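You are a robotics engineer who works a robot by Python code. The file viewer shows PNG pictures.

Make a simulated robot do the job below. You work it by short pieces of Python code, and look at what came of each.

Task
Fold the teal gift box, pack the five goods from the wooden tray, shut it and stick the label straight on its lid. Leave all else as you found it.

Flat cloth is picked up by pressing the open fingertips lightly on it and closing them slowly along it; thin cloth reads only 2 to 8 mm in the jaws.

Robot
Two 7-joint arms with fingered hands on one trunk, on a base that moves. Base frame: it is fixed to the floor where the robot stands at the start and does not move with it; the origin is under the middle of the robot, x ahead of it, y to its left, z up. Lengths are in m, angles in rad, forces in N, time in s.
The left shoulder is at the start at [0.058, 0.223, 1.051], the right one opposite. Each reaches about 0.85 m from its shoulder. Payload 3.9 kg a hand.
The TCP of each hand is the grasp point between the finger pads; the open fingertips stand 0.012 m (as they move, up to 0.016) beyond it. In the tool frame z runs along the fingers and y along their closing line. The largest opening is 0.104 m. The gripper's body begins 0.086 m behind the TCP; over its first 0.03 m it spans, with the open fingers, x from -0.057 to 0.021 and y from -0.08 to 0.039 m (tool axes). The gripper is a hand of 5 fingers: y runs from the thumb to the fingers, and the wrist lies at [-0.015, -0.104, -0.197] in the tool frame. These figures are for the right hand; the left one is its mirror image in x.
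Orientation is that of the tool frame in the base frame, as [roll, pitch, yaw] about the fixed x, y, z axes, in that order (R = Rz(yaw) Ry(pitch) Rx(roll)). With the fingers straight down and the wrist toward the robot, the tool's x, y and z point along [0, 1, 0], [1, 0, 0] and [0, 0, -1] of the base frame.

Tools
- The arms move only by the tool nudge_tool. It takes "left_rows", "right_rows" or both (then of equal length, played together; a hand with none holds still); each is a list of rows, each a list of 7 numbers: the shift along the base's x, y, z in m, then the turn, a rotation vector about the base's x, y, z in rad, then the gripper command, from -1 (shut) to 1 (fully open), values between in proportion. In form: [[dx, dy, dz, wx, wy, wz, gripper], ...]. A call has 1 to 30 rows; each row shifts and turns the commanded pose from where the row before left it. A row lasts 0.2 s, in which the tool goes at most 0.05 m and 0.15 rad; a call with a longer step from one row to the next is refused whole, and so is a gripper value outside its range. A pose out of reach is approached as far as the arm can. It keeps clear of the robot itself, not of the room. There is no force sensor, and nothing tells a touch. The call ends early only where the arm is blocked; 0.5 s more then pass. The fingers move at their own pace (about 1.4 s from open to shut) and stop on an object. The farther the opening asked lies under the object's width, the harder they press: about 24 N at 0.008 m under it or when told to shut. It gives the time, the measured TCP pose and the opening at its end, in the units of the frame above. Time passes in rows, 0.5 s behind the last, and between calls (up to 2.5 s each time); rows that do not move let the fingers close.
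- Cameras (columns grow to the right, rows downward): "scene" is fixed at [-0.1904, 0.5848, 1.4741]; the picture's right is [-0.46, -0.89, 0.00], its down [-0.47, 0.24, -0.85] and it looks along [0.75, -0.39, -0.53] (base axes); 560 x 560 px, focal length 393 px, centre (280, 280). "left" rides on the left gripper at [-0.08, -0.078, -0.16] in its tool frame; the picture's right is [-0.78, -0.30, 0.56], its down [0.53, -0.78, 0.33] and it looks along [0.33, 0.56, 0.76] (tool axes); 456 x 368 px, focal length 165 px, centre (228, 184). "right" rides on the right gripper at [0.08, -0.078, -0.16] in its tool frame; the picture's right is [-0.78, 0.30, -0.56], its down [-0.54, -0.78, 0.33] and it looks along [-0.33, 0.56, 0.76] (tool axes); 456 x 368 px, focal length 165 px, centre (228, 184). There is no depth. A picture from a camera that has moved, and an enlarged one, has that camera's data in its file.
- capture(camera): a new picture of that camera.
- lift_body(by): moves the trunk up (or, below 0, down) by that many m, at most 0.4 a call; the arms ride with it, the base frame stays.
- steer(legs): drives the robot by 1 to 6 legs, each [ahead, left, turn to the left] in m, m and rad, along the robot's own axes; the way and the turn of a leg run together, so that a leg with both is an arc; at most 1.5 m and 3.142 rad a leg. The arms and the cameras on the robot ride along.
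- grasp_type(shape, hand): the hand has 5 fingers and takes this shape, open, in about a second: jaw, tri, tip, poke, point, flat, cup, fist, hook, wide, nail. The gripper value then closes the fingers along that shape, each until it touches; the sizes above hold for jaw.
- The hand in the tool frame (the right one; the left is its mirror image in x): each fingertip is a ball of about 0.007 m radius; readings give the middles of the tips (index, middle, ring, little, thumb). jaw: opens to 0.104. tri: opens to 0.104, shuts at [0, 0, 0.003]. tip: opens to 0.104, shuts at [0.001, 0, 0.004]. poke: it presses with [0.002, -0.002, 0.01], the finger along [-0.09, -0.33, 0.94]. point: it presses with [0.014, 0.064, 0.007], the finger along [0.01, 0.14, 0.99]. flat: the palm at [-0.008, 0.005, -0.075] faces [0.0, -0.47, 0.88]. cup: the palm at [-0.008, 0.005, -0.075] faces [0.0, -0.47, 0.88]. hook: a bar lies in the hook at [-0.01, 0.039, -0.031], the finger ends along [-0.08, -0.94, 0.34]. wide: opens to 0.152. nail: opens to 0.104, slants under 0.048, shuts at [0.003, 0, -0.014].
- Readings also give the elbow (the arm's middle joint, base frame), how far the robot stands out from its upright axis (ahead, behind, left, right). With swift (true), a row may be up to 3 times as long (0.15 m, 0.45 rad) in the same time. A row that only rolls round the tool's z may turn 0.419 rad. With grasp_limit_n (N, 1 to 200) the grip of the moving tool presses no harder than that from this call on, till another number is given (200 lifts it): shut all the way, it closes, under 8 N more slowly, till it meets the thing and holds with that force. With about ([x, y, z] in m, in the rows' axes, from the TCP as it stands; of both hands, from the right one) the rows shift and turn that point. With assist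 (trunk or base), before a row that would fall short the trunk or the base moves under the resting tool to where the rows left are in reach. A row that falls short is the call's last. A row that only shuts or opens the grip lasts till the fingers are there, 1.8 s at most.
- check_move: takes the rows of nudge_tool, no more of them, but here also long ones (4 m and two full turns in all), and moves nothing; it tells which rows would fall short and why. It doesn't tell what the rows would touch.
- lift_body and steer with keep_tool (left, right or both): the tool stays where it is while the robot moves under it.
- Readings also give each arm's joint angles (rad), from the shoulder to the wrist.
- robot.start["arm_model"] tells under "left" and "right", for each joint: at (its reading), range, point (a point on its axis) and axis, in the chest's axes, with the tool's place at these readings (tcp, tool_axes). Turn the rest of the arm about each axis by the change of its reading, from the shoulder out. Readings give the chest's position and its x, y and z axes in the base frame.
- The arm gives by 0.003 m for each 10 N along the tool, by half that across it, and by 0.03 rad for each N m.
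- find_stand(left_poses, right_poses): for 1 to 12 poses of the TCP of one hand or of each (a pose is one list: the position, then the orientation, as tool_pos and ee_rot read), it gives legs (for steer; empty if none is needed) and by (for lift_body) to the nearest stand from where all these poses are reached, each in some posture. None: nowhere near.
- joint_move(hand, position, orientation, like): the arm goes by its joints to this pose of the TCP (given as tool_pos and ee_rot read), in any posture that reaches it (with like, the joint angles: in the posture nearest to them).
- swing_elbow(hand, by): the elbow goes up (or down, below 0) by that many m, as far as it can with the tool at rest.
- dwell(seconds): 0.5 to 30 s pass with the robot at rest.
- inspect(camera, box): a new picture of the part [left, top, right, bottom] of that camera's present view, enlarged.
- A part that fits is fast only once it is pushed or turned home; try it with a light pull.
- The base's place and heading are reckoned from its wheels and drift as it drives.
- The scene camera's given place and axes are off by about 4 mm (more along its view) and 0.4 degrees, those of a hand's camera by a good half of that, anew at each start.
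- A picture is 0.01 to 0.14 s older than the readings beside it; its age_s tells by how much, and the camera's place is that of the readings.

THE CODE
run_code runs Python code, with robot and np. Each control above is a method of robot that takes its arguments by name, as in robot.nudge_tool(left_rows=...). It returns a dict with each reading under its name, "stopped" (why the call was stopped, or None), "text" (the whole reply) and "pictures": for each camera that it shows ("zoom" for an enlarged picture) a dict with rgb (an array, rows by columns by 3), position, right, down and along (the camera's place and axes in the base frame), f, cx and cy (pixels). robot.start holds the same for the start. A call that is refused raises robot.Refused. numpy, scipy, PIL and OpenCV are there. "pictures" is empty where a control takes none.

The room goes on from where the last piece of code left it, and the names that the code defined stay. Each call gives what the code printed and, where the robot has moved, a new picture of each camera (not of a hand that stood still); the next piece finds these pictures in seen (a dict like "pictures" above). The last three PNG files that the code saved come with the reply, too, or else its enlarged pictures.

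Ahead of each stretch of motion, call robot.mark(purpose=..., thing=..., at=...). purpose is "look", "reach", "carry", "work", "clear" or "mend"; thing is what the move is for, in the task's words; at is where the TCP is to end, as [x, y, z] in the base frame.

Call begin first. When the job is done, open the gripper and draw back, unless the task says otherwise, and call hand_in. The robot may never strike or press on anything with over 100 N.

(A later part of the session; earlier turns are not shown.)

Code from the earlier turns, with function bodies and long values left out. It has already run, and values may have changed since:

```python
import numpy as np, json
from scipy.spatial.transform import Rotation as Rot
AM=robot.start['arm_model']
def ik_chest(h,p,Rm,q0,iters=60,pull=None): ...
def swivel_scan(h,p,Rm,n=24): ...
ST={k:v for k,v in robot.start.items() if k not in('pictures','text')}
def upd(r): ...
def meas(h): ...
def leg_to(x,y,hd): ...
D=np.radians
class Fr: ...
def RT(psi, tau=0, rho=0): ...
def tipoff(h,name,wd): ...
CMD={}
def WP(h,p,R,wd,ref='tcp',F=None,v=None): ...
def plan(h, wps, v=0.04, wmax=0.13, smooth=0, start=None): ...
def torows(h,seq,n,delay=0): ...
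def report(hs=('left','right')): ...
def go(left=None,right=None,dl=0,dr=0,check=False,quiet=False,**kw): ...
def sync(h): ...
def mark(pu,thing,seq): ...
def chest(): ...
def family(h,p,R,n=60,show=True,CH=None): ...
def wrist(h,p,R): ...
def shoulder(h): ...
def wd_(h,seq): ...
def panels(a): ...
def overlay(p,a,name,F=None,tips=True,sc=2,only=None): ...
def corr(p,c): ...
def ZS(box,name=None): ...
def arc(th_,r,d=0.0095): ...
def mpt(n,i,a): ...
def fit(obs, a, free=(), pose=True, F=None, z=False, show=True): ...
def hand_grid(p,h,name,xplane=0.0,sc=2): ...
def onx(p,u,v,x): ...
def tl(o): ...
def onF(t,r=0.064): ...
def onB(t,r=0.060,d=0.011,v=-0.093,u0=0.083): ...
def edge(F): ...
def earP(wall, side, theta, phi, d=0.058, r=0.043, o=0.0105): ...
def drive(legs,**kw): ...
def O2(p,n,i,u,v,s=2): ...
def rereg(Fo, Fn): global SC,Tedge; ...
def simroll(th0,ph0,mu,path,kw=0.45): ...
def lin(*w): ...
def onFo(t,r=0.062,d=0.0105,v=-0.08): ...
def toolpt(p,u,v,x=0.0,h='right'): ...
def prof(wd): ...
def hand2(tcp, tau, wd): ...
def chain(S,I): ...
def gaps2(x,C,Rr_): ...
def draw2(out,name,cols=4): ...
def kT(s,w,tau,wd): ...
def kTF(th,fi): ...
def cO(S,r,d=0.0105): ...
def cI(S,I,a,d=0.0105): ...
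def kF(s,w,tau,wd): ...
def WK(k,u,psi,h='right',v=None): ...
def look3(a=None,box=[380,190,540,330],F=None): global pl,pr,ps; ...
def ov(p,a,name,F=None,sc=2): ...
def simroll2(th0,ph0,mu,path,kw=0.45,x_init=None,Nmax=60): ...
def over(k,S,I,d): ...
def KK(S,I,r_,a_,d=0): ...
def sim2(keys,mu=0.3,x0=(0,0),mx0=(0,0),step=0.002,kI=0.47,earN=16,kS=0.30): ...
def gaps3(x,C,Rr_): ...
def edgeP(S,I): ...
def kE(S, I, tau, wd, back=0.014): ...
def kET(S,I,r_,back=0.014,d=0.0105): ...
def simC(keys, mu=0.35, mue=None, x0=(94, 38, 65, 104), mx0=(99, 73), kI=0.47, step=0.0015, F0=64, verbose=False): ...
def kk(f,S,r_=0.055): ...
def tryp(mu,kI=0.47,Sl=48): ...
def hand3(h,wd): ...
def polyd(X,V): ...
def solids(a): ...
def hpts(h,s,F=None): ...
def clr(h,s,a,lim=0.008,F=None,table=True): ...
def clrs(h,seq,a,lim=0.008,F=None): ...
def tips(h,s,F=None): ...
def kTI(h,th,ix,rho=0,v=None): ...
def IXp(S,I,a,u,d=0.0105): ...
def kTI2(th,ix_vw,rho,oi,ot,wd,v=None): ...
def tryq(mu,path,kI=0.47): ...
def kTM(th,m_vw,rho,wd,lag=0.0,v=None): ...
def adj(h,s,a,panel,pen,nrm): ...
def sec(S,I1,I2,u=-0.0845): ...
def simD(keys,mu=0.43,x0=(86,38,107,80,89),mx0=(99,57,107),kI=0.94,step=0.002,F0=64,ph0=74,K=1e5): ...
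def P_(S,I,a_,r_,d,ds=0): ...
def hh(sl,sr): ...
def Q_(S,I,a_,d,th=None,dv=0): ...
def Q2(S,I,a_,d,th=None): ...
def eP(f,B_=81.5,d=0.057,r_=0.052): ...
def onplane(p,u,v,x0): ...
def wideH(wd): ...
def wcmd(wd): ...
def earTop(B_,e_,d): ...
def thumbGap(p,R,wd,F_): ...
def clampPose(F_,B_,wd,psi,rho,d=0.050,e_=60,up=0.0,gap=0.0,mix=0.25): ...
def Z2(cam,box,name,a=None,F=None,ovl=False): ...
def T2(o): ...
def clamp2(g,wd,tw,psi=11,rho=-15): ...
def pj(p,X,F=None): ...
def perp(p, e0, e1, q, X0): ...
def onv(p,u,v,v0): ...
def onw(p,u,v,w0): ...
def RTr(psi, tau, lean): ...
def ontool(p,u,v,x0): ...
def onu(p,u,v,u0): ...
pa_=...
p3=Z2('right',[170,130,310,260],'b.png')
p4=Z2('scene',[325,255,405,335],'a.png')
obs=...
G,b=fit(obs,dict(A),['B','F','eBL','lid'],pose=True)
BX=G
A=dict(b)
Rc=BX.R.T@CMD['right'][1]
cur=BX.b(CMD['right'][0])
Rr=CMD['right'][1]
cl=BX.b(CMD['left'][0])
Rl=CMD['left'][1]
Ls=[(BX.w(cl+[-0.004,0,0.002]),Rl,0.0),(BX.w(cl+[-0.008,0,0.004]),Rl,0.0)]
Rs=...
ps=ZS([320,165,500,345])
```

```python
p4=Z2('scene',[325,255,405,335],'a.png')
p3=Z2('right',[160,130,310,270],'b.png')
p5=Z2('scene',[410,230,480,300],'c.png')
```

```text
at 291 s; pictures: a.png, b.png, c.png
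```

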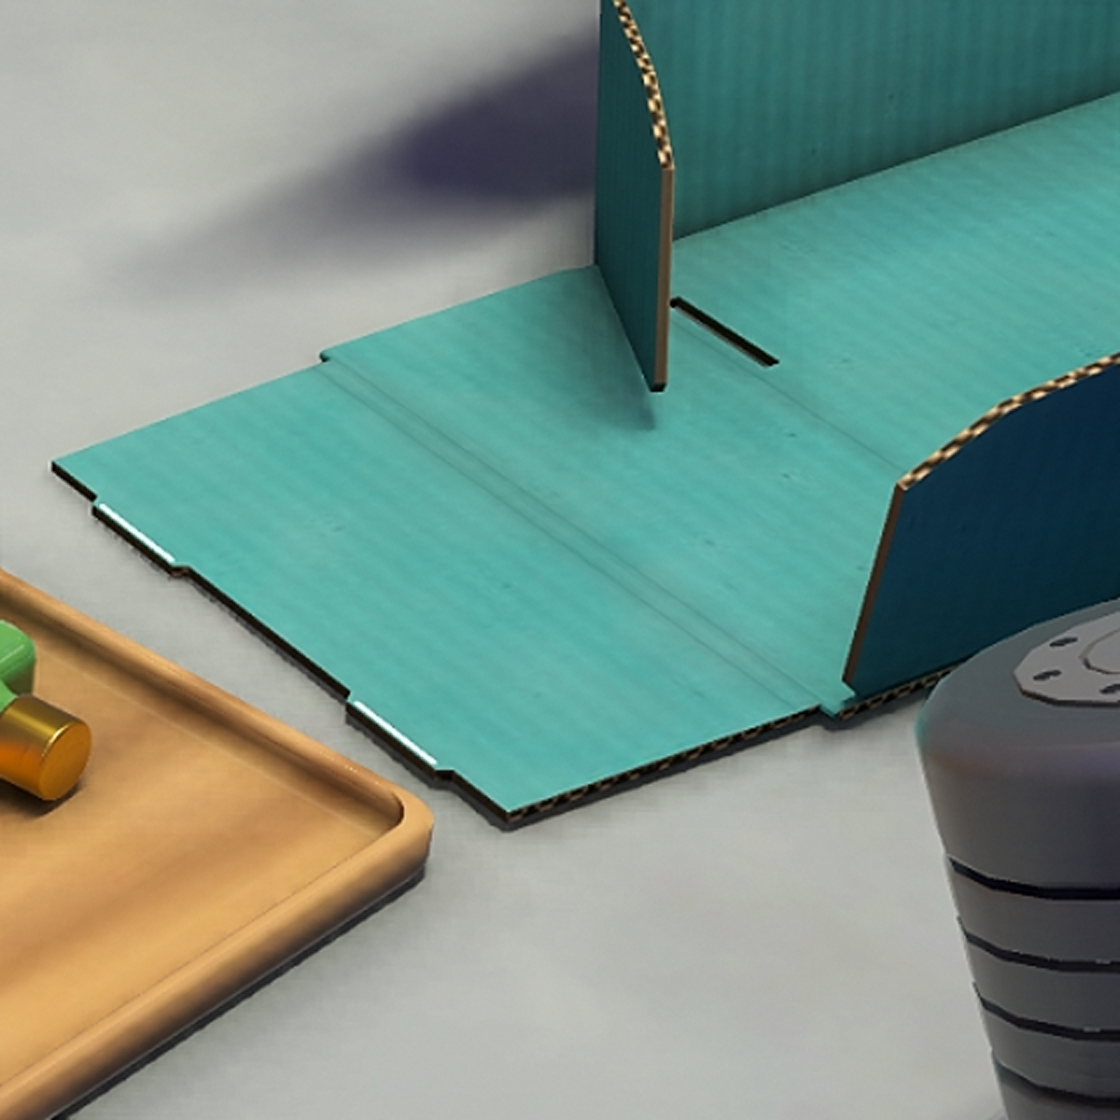

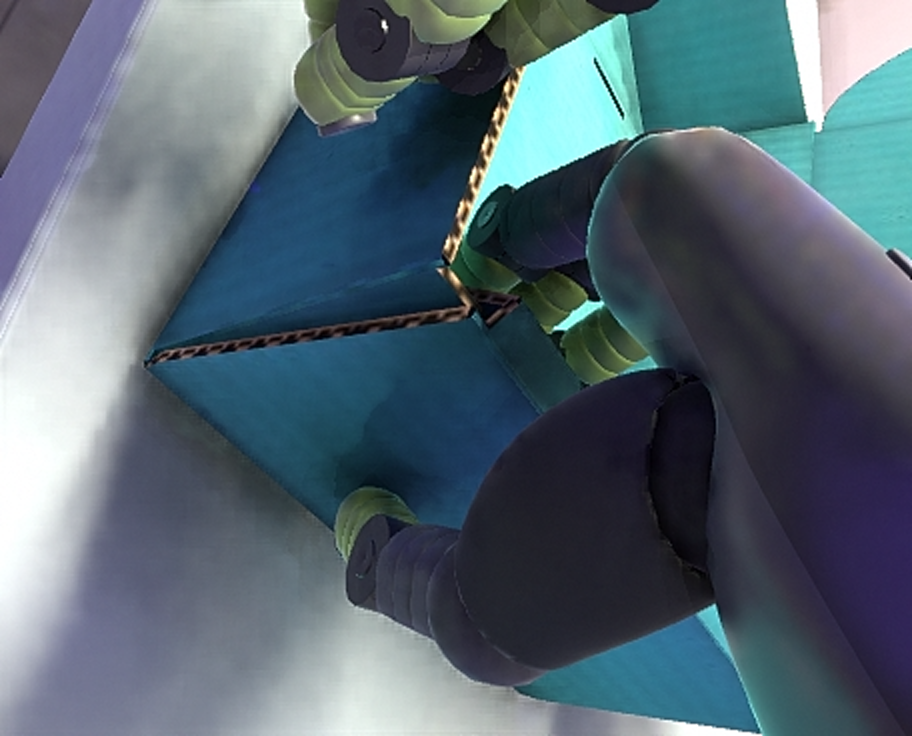

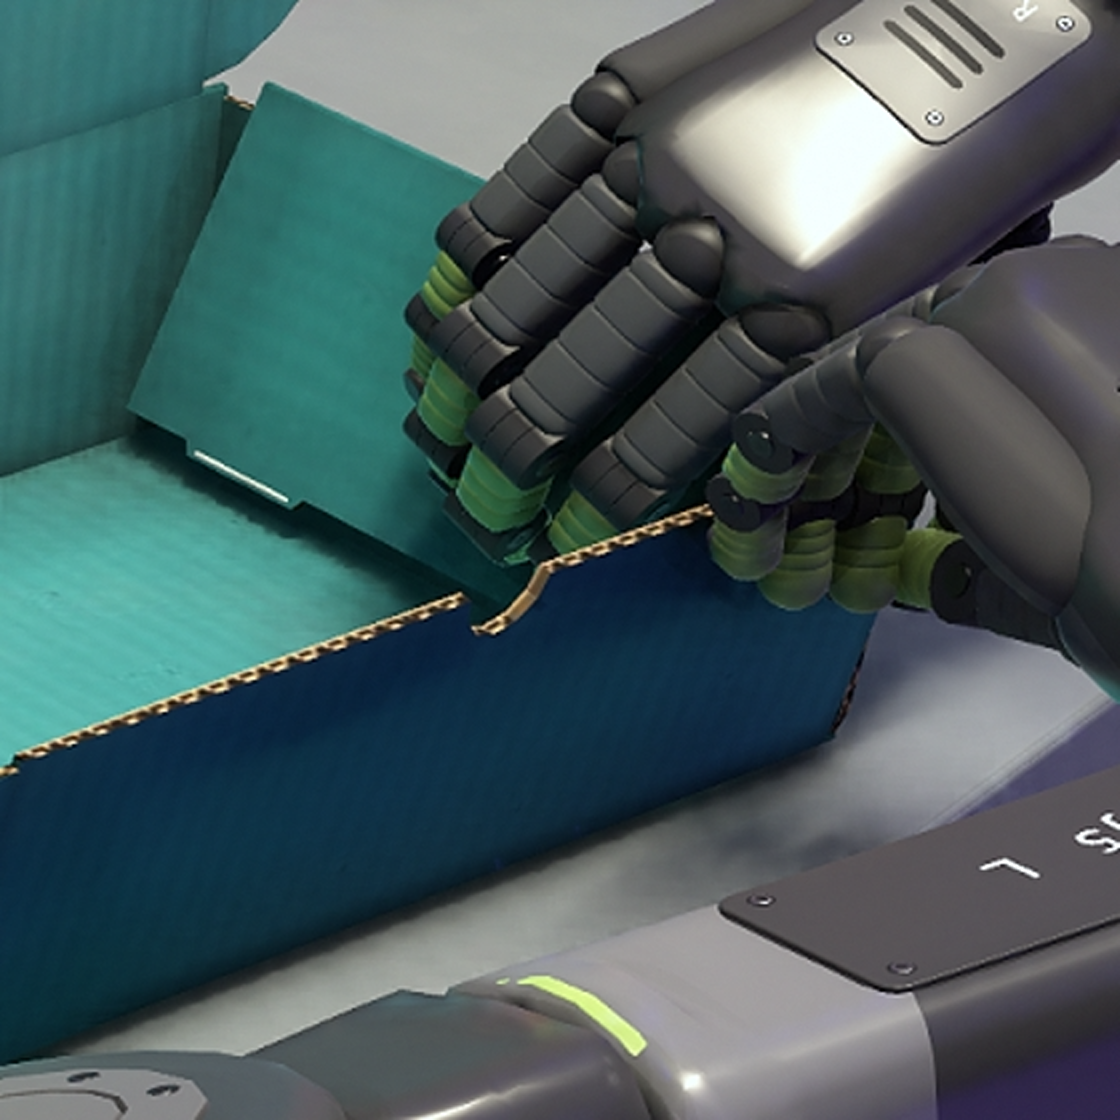

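```python
ps=ZS([320,165,500,345])
obs=[O2(p4,'IL',2,52,460),O2(p4,'IL',1,510,813),O2(p4,'SL',1,836,713),O2(p4,'SL',2,320,352),O2(p4,'slotL1',0,779,362),O2(p4,'eBL',2,675,166),O2(p4,'eBL',1,665,386),O2(p4,'eFL',2,897,485),O2(p4,'eFL',1,843,679),
 O2(p3,'SR',0,155,360),O2(p3,'SR',1,468,315),O2(p3,'F',3,453,262),O2(p5,'F',0,832,738),O2(p5,'B',3,222,90),O2(p5,'lid',0,203,83),O2(p5,'IR',2,128,409),O2(p5,'F',2,17,755)]
G,b=fit(obs,dict(A,IR=155),['B','F','eBL','IR','SR'],pose=True,z=True)
overlay(ps,b,'ss.png',F=G)
BX=Fr(np.r_[G.O[:2],BX.O[2]],G.th);A=dict(b);report()
q,R=meas('right')
for nm,(u,v) in dict(thenar_c=(570,520),mcp=(490,590),ip=(370,560),thenar_top=(620,378),thenar_l=(500,445)).items(): print(nm,*ontool(p3,u,v,0.002))
```

```text
shift [-0.0018  0.007   0.0039] turn -0.02 heading 3.0 {'B': np.float64(84.4), 'F': np.float64(85.2), 'eBL': np.float64(59.4), 'IR': np.float64(163.0), 'SR': np.float64(88.6)} res mm [-0.1 -0.8  0.5  0.5  0.6 -0.1  0.1 -2.  -0.5 -1.4  0.5  0.6 -0.4  1.9
  0.4 -1.2  0.3  2.9 -4.7 -1.2 -2.8 -1.4 -2.5 -0.4 -4.2 -2.6 -0.  -3.9
 -1.5 -0.6  0.1 -0.9 -0.9 -1.7]
left tcp [-0.1134 -0.0961  0.0675] err mm [-1.3 -1.7  2.2] rot deg [ 0.  -0.1 -0.1] w 0.0 elbow [-0.255  0.299  0.104] q [1.264, 0.15, -1.421, 1.782, -0.232, -1.431, 1.379]
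    idx [-0.1105 -0.1065  0.0674] mid [-0.1057 -0.087   0.0668] thumb [-0.1109 -0.0972  0.0691]
right tcp [-0.0323 -0.121   0.0332] err mm [-2.3 -1.5  1.2] rot deg [ 0.1 -0.2  0. ] w 0.0457 elbow [-0.377 -0.245  0.149] q [1.351, 0.291, -0.695, 0.916, 1.44, -1.485, -1.55]
    idx [-0.0381 -0.0866  0.0297] mid [-0.0209 -0.0939  0.0353] thumb [-0.0302 -0.1544  0.0304]
t 289.9 chest [-0.0459, -0.2403, 1.058]
thenar_c [ 0.002  -0.0257 -0.0665] [-0.0561 -0.1496  0.0941]
mcp [ 0.002  -0.035  -0.0517] [-0.0507 -0.1583  0.0798]
ip [ 0.002  -0.0263 -0.0108] [-0.037  -0.1478  0.0417]
thenar_top [ 0.002  -0.0028 -0.0712] [-0.0586 -0.127   0.0992]
thenar_l [ 0.002  -0.0085 -0.0438] [-0.049  -0.1315  0.0733]
at 291 s; pictures: ss.png
```

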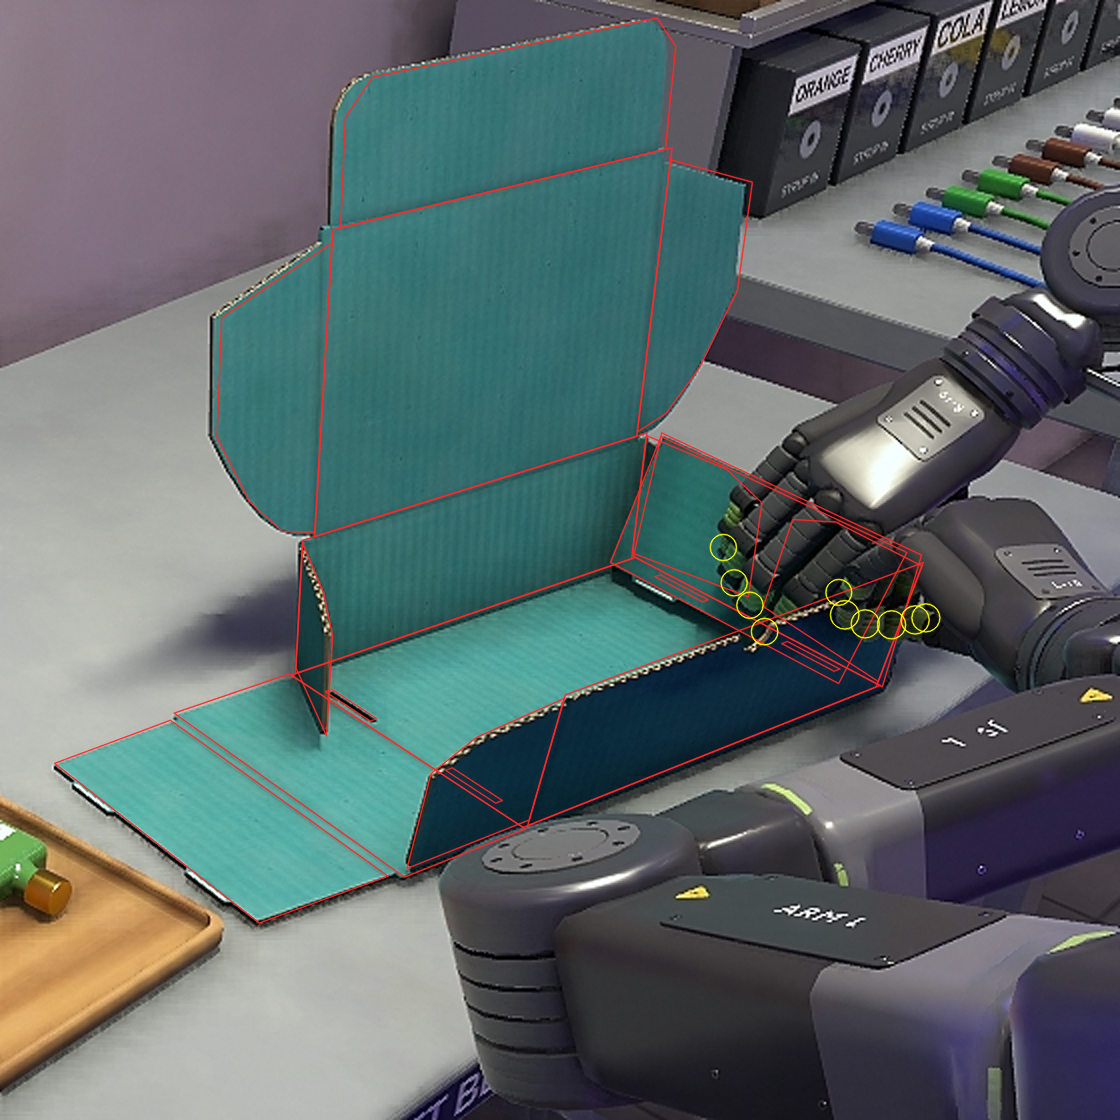

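```python
import inspect
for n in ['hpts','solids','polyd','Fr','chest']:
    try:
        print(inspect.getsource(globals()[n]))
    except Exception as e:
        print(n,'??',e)
look3(A,[320,165,500,345])
```

```text
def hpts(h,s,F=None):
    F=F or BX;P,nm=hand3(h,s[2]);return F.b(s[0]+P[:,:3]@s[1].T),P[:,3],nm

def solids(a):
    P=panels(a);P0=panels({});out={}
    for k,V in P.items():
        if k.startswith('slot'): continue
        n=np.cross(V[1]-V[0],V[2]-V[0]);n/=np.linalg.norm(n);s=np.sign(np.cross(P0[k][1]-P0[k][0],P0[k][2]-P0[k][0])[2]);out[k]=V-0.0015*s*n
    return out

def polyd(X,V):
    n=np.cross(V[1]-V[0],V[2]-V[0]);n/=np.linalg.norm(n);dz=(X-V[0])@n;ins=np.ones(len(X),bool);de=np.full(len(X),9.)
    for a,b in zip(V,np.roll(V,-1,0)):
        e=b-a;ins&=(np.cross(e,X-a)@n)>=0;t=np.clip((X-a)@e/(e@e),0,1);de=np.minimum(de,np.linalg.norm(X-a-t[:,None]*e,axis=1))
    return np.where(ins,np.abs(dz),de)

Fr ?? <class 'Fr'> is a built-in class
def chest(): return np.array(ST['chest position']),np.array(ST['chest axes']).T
at 291 s; pictures: ll.png, rr.png, ss.png
```

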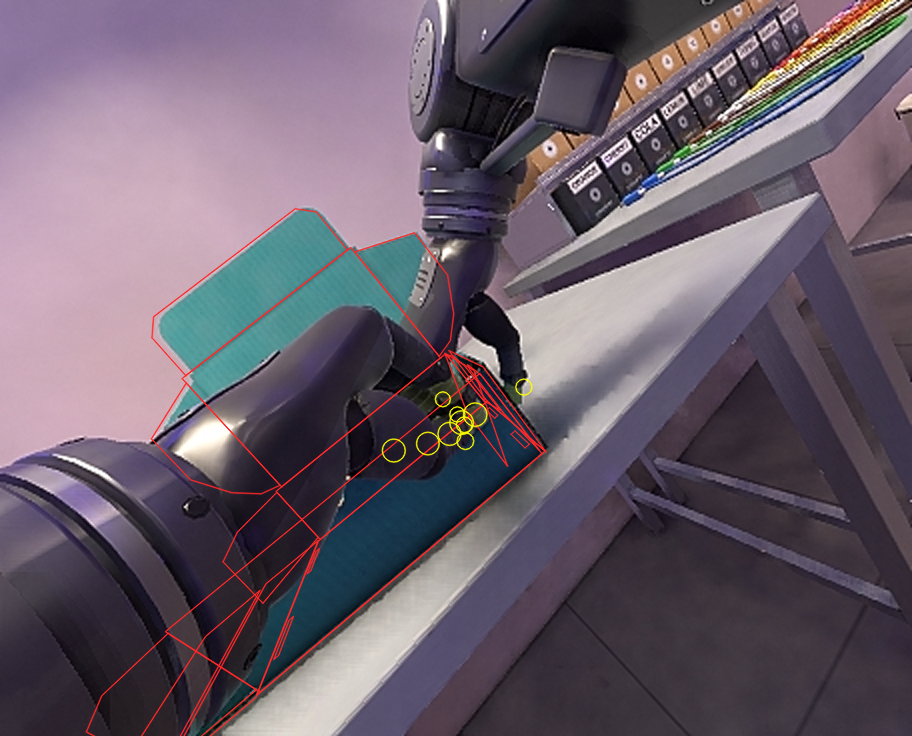

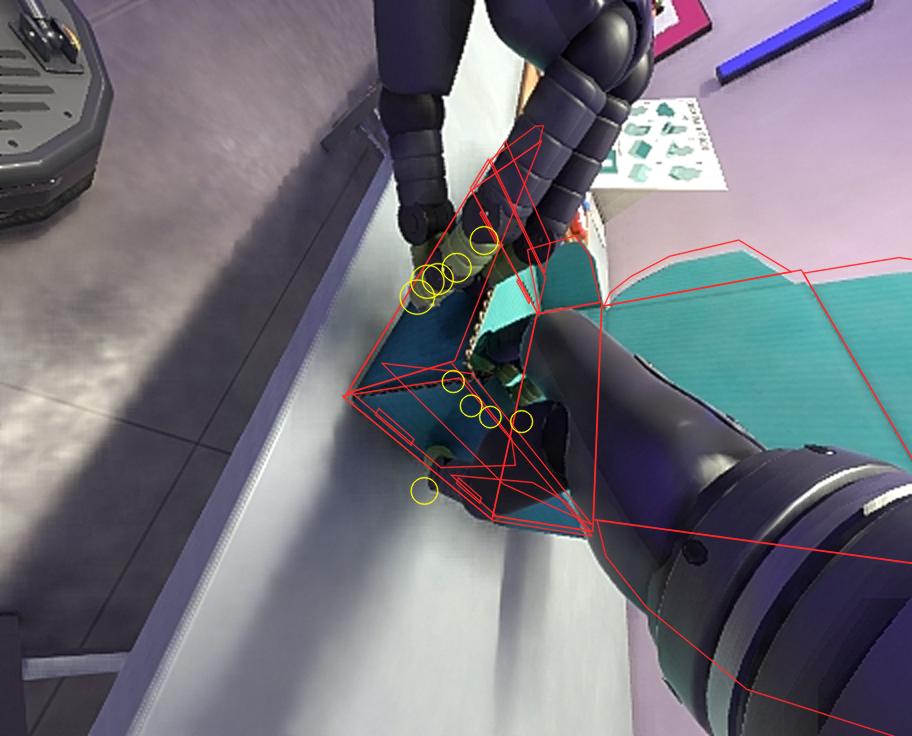

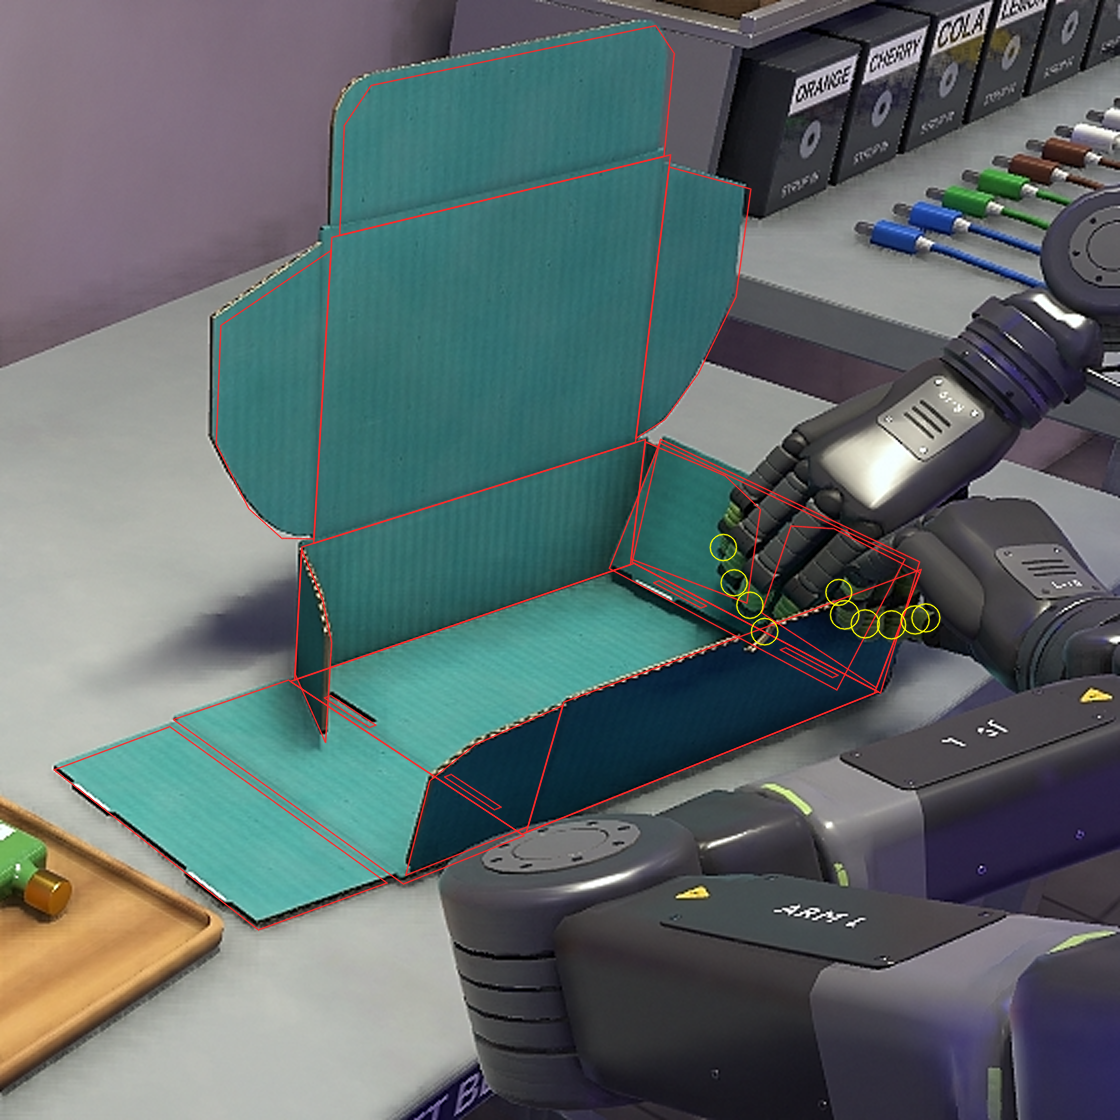

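```python
report()
for h in('left','right'):
    p,R=meas(h);print(h,np.round(BX.b(p+np.array(ST[h+'_fingertips'])@R.T),4),CMD[h][2])
print(clr('left',CMD['left'],A),clr('right',CMD['right'],A,lim=0.006))
p1=Z2('scene',[415,235,475,295],'a.png')
p2=Z2('right',[160,110,280,230],'b.png')
```

```text
left tcp [-0.1134 -0.0961  0.0675] err mm [-1.3 -1.7  2.2] rot deg [ 0.  -0.1 -0.1] w 0.0 elbow [-0.255  0.299  0.104] q [1.264, 0.15, -1.421, 1.782, -0.232, -1.431, 1.379]
    idx [-0.1105 -0.1065  0.0674] mid [-0.1057 -0.087   0.0668] thumb [-0.1109 -0.0972  0.0691]
right tcp [-0.0323 -0.121   0.0332] err mm [-2.3 -1.5  1.2] rot deg [ 0.1 -0.2  0. ] w 0.0457 elbow [-0.377 -0.245  0.149] q [1.351, 0.291, -0.695, 0.916, 1.44, -1.485, -1.55]
    idx [-0.0381 -0.0866  0.0297] mid [-0.0209 -0.0939  0.0353] thumb [-0.0302 -0.1544  0.0304]
t 289.9 chest [-0.0459, -0.2403, 1.058]
left [[-0.1105 -0.1065  0.0674]
 [-0.1057 -0.087   0.0668]
 [-0.1009 -0.0726  0.0692]
 [-0.1006 -0.0542  0.0795]
 [-0.1109 -0.0972  0.0691]] 0.0
right [[-0.0381 -0.0866  0.0297]
 [-0.0209 -0.0939  0.0353]
 [-0.008  -0.0945  0.0426]
 [ 0.0021 -0.0927  0.0598]
 [-0.0302 -0.1544  0.0304]] 0.038
{'middle-F': 1, 'ring-F': -3, 'little-F': -2} {'middle-IR': 5, 'index-IR': 2}
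at 291 s; pictures: a.png, b.png
```

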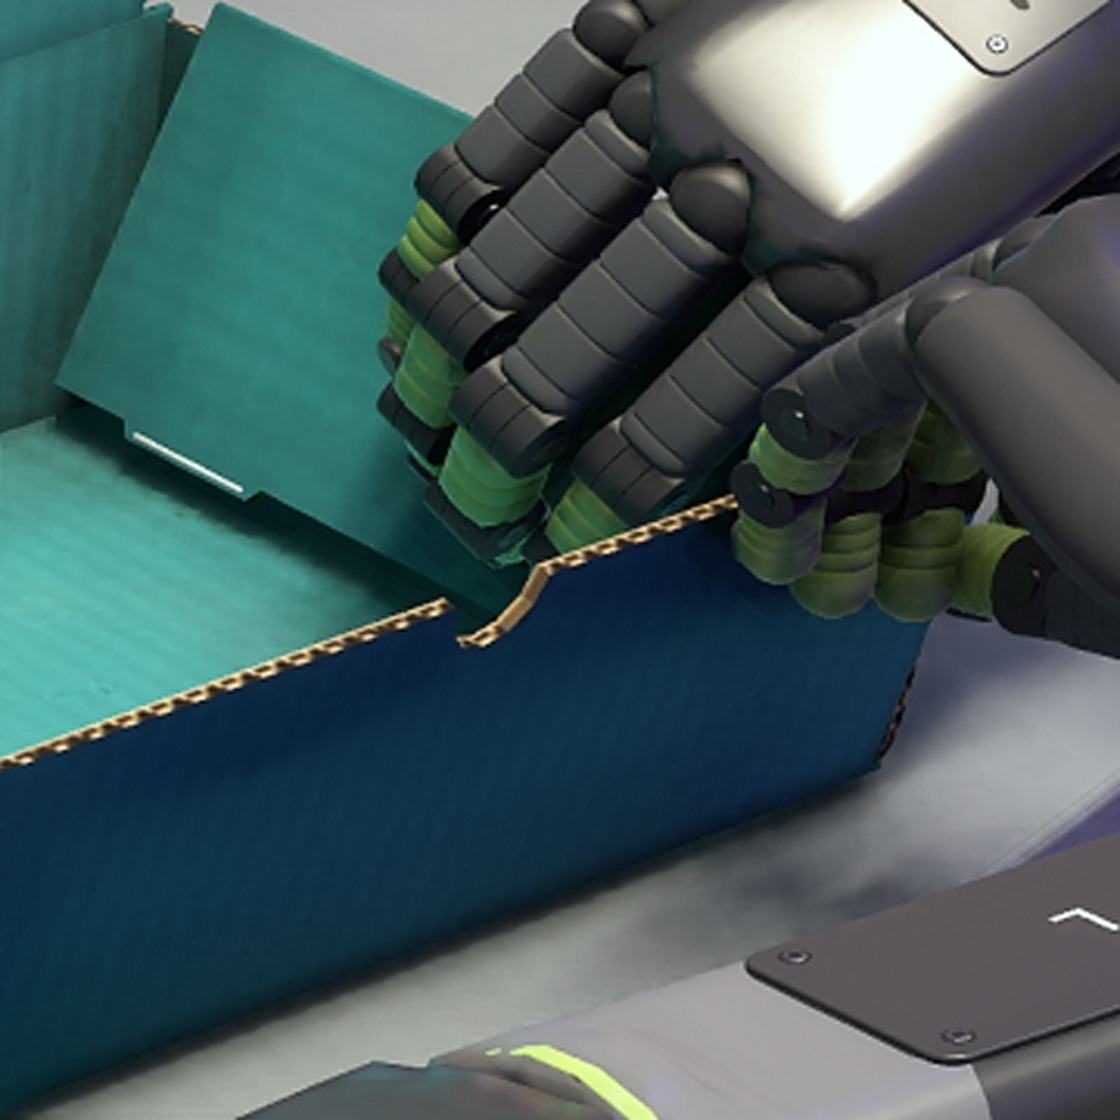

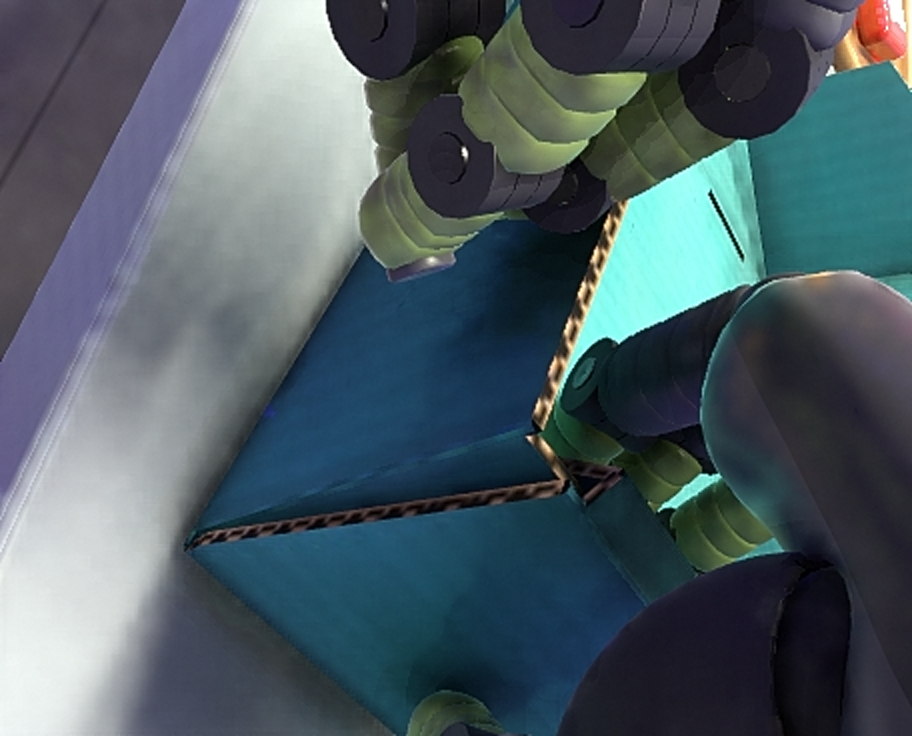

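```python
pL,RL,_=CMD['left'];pb=BX.b(pL);print(pb, BX.b(CMD['right'][0]))
for dv in(0,-0.015,-0.03,-0.04):
    s=(pL+BX.R@np.array([0.011,dv,-0.003]),RL,0.0);sr=(CMD['right'][0],CMD['right'][1],0.008)
    print(dv,hh(s,sr),clr('left',s,dict(A,F=90)))
seqL=plan('left',[(pL+BX.R@np.array([-0.002,-0.03,-0.003]),RL,0.0,0.02),(pL+BX.R@np.array([0.011,-0.03,-0.003]),RL,0.0,0.005)])
go(left=seqL,check=True)
print([ (j) for j in np.round(AM['left']['range'],2)])
```

```text
[-0.11207613 -0.09441799  0.06528866] [-0.0300326 -0.1194625  0.032    ]
0 (np.float64(0.013), np.str_('middle'), np.str_('index')) {'middle-F': -3, 'index-F': 4, 'ring-F': -8, 'little-F': -6}
-0.015 (np.float64(0.007), np.str_('middle'), np.str_('index')) {'middle-F': -3, 'index-F': 4, 'ring-F': -8, 'little-F': -6}
-0.03 (np.float64(0.003), np.str_('ring'), np.str_('index')) {'middle-F': -3, 'index-F': 6, 'ring-F': -8, 'little-F': -6, 'middle-eFR': 4, 'index-eFR': 6, 'middle-SR': 7, 'index-SR': 4, 'middle-IR': 2}
-0.04 (np.float64(0.002), np.str_('ring'), np.str_('index')) {'middle-F': -3, 'ring-F': -8, 'little-F': -6, 'middle-eFR': -2, 'middle-SR': -2, 'index-SR': 8, 'middle-IR': 2, 'ring-IR': 1}
5 rows: every row is in reach
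left fingertips at the last pose, as now bent (base frame): [[0.501, -0.474, 0.864], [0.504, -0.455, 0.863], [0.509, -0.44, 0.866], [0.508, -0.423, 0.876], [0.499, -0.465, 0.866]]
[array([-1.15,  2.97]), array([-0.4 ,  2.57]), array([-2.57,  2.57]), array([0.03, 2.51]), array([-2.86,  2.86]), array([-2.01,  2.01]), array([-3.,  3.])]
at 291 s; pictures: scene
```

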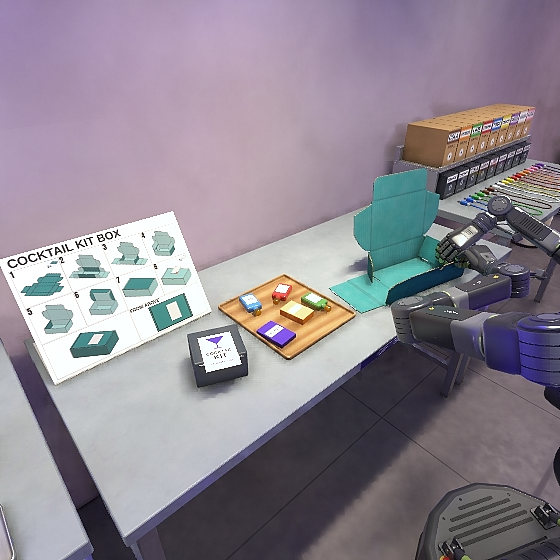

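```python
R1=BX.R@Rot.from_euler('z',D(10)).as_matrix()@BX.R.T@RL
s0=(pL+BX.R@np.array([0.0,-0.018,-0.006]),R1,0.0);s1=(pL+BX.R@np.array([0.012,-0.018,-0.006]),R1,0.0)
print(clr('left',s0,A),clr('left',s1,dict(A,F=90)),hh(s1,(CMD['right'][0],CMD['right'][1],0.008)))
seqL=plan('left',[(*s0,0.012),(*s1,0.005)])
r=go(left=seqL,check=True)
if 'every row' in r['text']:
    mark('work','front wall of the gift box',seqL);go(left=seqL)
    p2=Z2('right',[160,110,280,230],'b.png');ps=Z2('scene',[320,165,500,345],'a.png',ovl=True)
```

```text
{'middle-F': 3, 'ring-F': 2, 'little-F': 6} {'middle-F': -3, 'index-F': 1, 'ring-F': -5, 'little-F': 0, 'index-eFR': 5, 'index-SR': 7, 'index-IR': 7} (np.float64(0.008), np.str_('middle'), np.str_('index'))
4 rows: every row is in reach
left fingertips at the last pose, as now bent (base frame): [[0.503, -0.461, 0.861], [0.503, -0.442, 0.86], [0.505, -0.426, 0.863], [0.501, -0.409, 0.873], [0.5, -0.453, 0.863]]
left tcp [-0.1013 -0.1122  0.0611] err mm [-1.2  0.2  1.8] rot deg [ 0.2 -0.   0.1] w 0.0 elbow [-0.267  0.248  0.105] q [1.264, -0.005, -1.422, 1.59, -0.283, -1.566, 1.421]
    idx [-0.0967 -0.122   0.061 ] mid [-0.0954 -0.102   0.0604] thumb [-0.0987 -0.1129  0.0627]
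right tcp [-0.0312 -0.1198  0.0311] err mm [-1.1 -0.4 -0.9] rot deg [ 0.1 -0.2 -0.1] w 0.0339 elbow [-0.377 -0.244  0.15 ] q [1.353, 0.291, -0.695, 0.916, 1.44, -1.485, -1.552]
    idx [-0.0356 -0.0962  0.0268] mid [-0.0208 -0.0989  0.033 ] thumb [-0.03   -0.1435  0.0283]
t 292.1 chest [-0.0459, -0.2407, 1.0577]
at 292 s; pictures: scene, left, b.png, a.png
```

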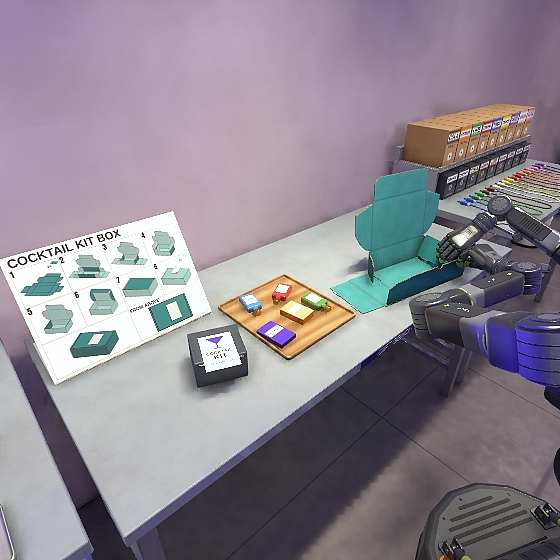

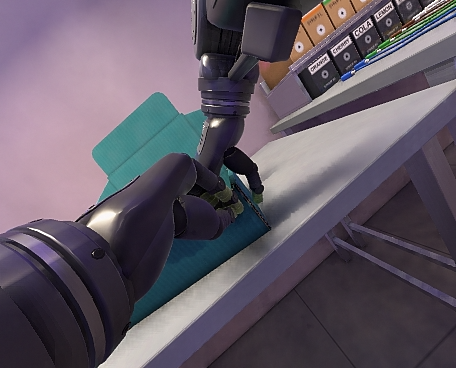

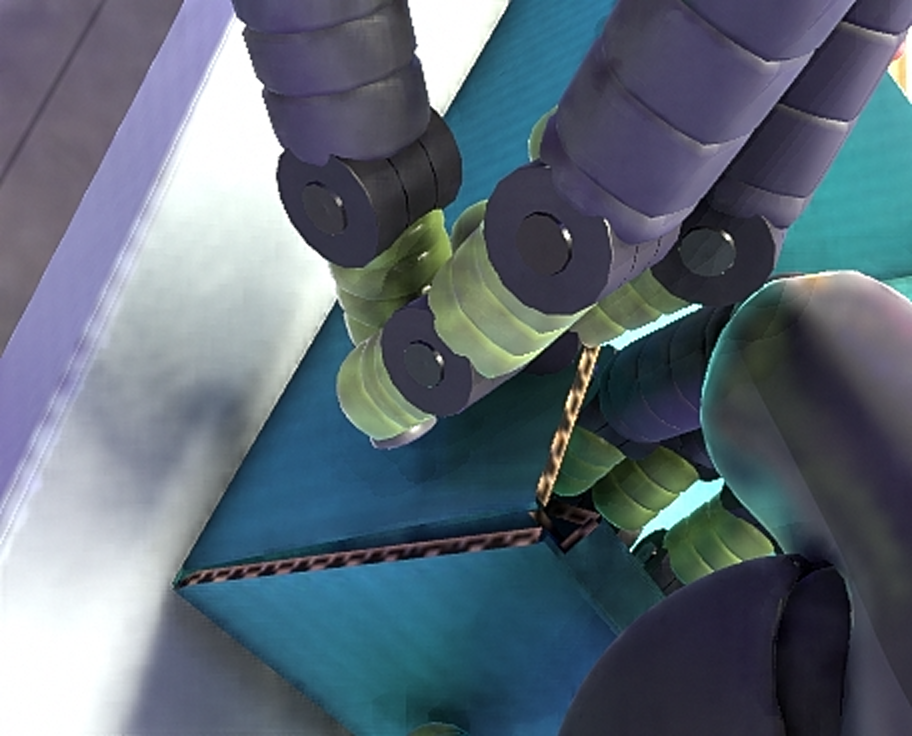

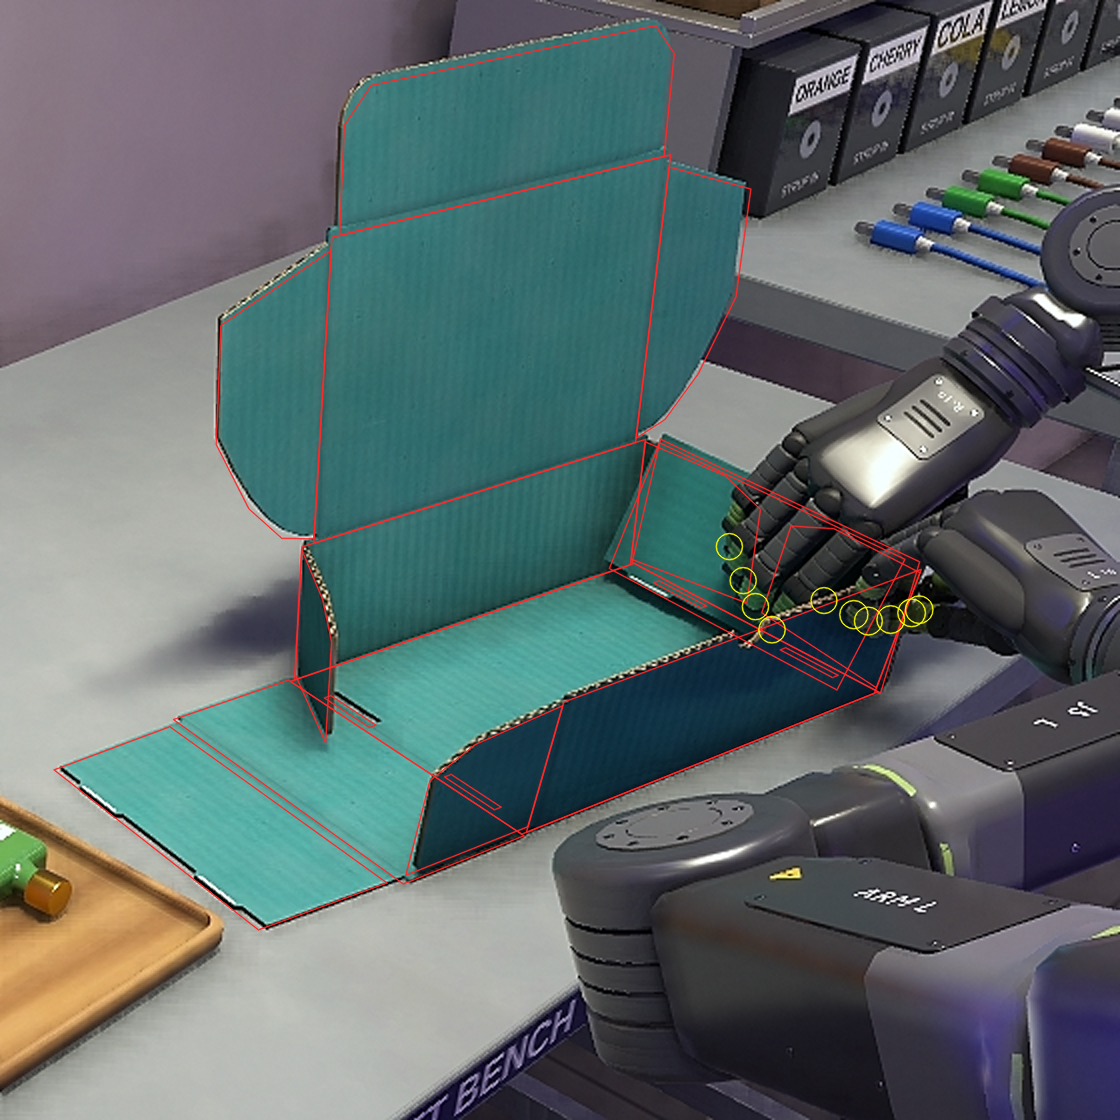

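```python
p2=Z2('right',[178,150,258,214],'b.png')
p3=Z2('left',[235,160,295,240],'c.png')
```

```text
at 292 s; pictures: b.png, c.png
```

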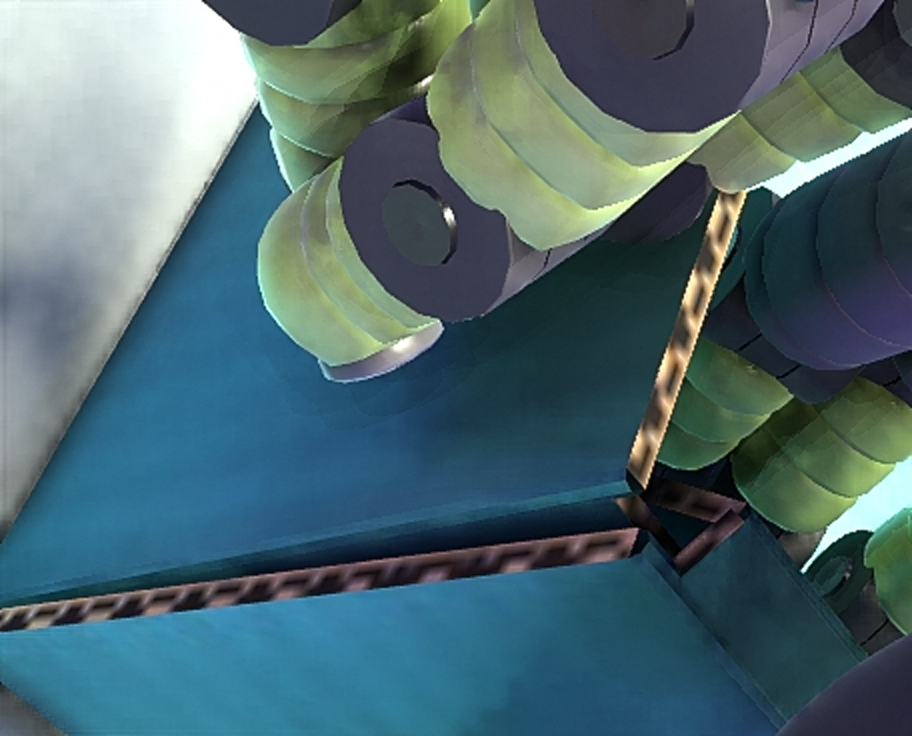

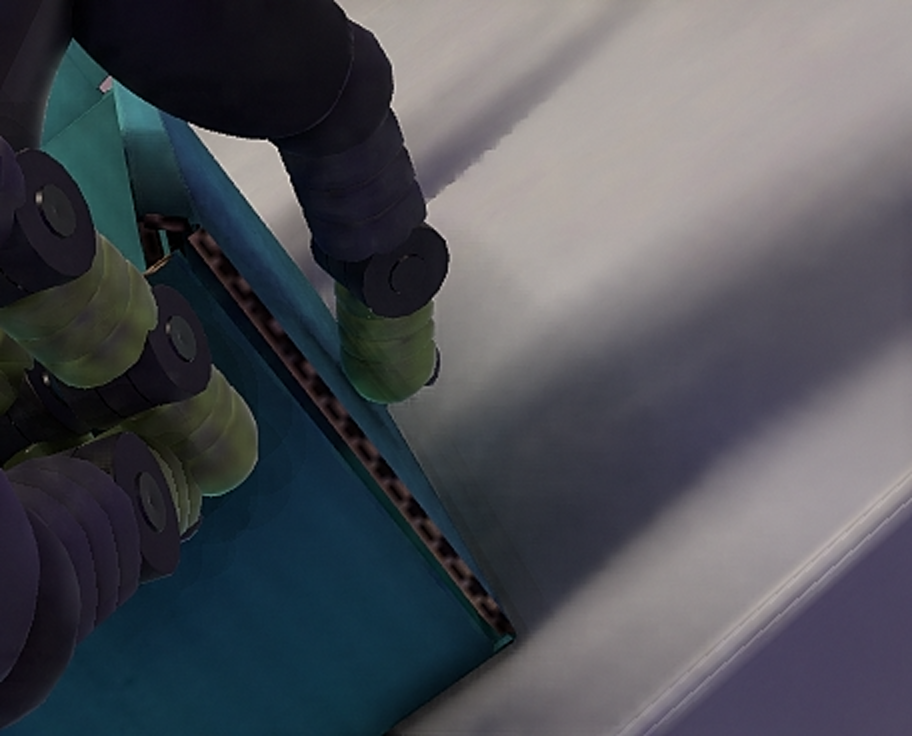

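```python
s2=(CMD['left'][0]+BX.R@np.array([0.004,0,-0.0005]),R1,0.0)
seqL=plan('left',[(*s2,0.004)])
mark('work','front wall of the gift box',seqL);go(left=seqL)
p2=Z2('right',[178,150,258,214],'b.png')
```

```text
left tcp [-0.0973 -0.1128  0.0606] err mm [-1.2 -0.4  1.8] rot deg [ 0.2 -0.   0.1] w 0.0 elbow [-0.265  0.248  0.105] q [1.264, -0.005, -1.419, 1.58, -0.283, -1.553, 1.421]
    idx [-0.0927 -0.1226  0.0605] mid [-0.0914 -0.1026  0.0599] thumb [-0.0947 -0.1136  0.0622]
right tcp [-0.0308 -0.1198  0.0309] err mm [-0.8 -0.4 -1.1] rot deg [ 0.1 -0.2 -0.1] w 0.033 elbow [-0.377 -0.245  0.149] q [1.353, 0.29, -0.695, 0.911, 1.44, -1.485, -1.553]
    idx [-0.036  -0.0958  0.0256] mid [-0.0204 -0.0989  0.0328] thumb [-0.0291 -0.1433  0.0264]
t 293.1 chest [-0.046, -0.2406, 1.0577]
at 293 s; pictures: scene, left, b.png
```

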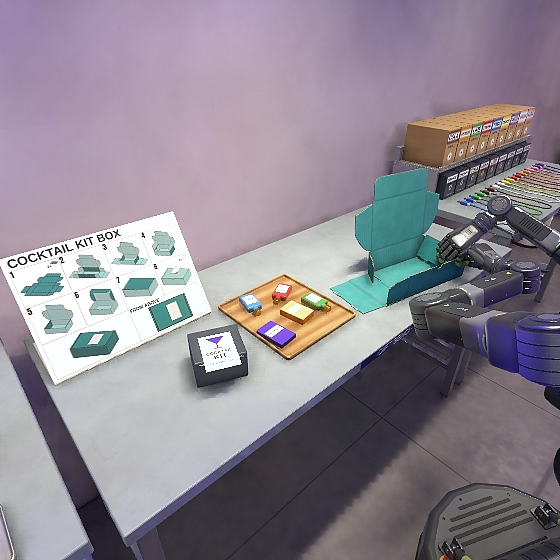

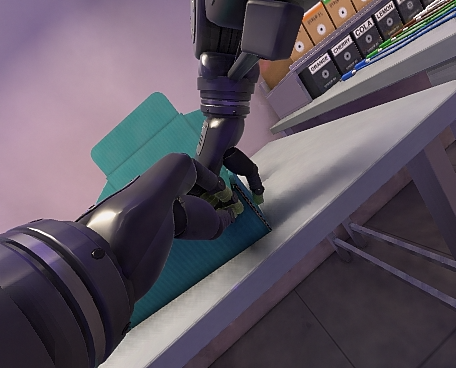

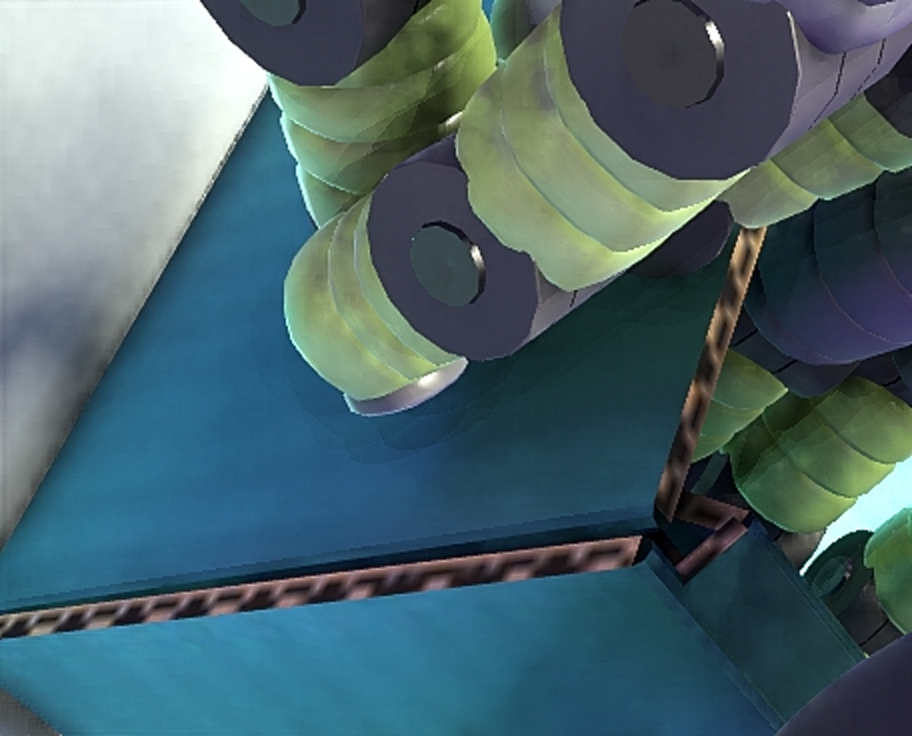

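```python
pR,RR,_=CMD['right']
seqR=plan('right',[(pR+BX.R@np.array([0,-0.009,0.001]),RR,0.012,0.003),(pR+BX.R@np.array([0,-0.010,0.001]),RR,0.0,0.003)])
seqR+= [seqR[-1]]
mark('work','right side wall of the gift box',seqR);go(right=seqR)
p2=Z2('right',[168,140,278,228],'b.png');p1=Z2('scene',[415,235,475,295],'a.png')
```

```text
left tcp [-0.0969 -0.1135  0.0608] err mm [-0.9 -1.1  2. ] rot deg [0.2 0.  0.2] w 0.0 elbow [-0.265  0.248  0.105] q [1.264, -0.003, -1.419, 1.58, -0.281, -1.552, 1.421]
    idx [-0.0923 -0.1232  0.0607] mid [-0.091  -0.1032  0.0601] thumb [-0.0943 -0.1142  0.0624]
right tcp [-0.0314 -0.1299  0.032 ] err mm [-1.4 -0.5 -1. ] rot deg [0.  0.2 0. ] w 0.0114 elbow [-0.375 -0.249  0.151] q [1.36, 0.298, -0.689, 0.897, 1.443, -1.496, -1.571]
    idx [-0.0377 -0.1175  0.0272] mid [-0.0217 -0.118   0.0334] thumb [-0.0315 -0.1364  0.0324]
t 295.2 chest [-0.0457, -0.2408, 1.0577]
at 295 s; pictures: scene, right, b.png, a.png
```

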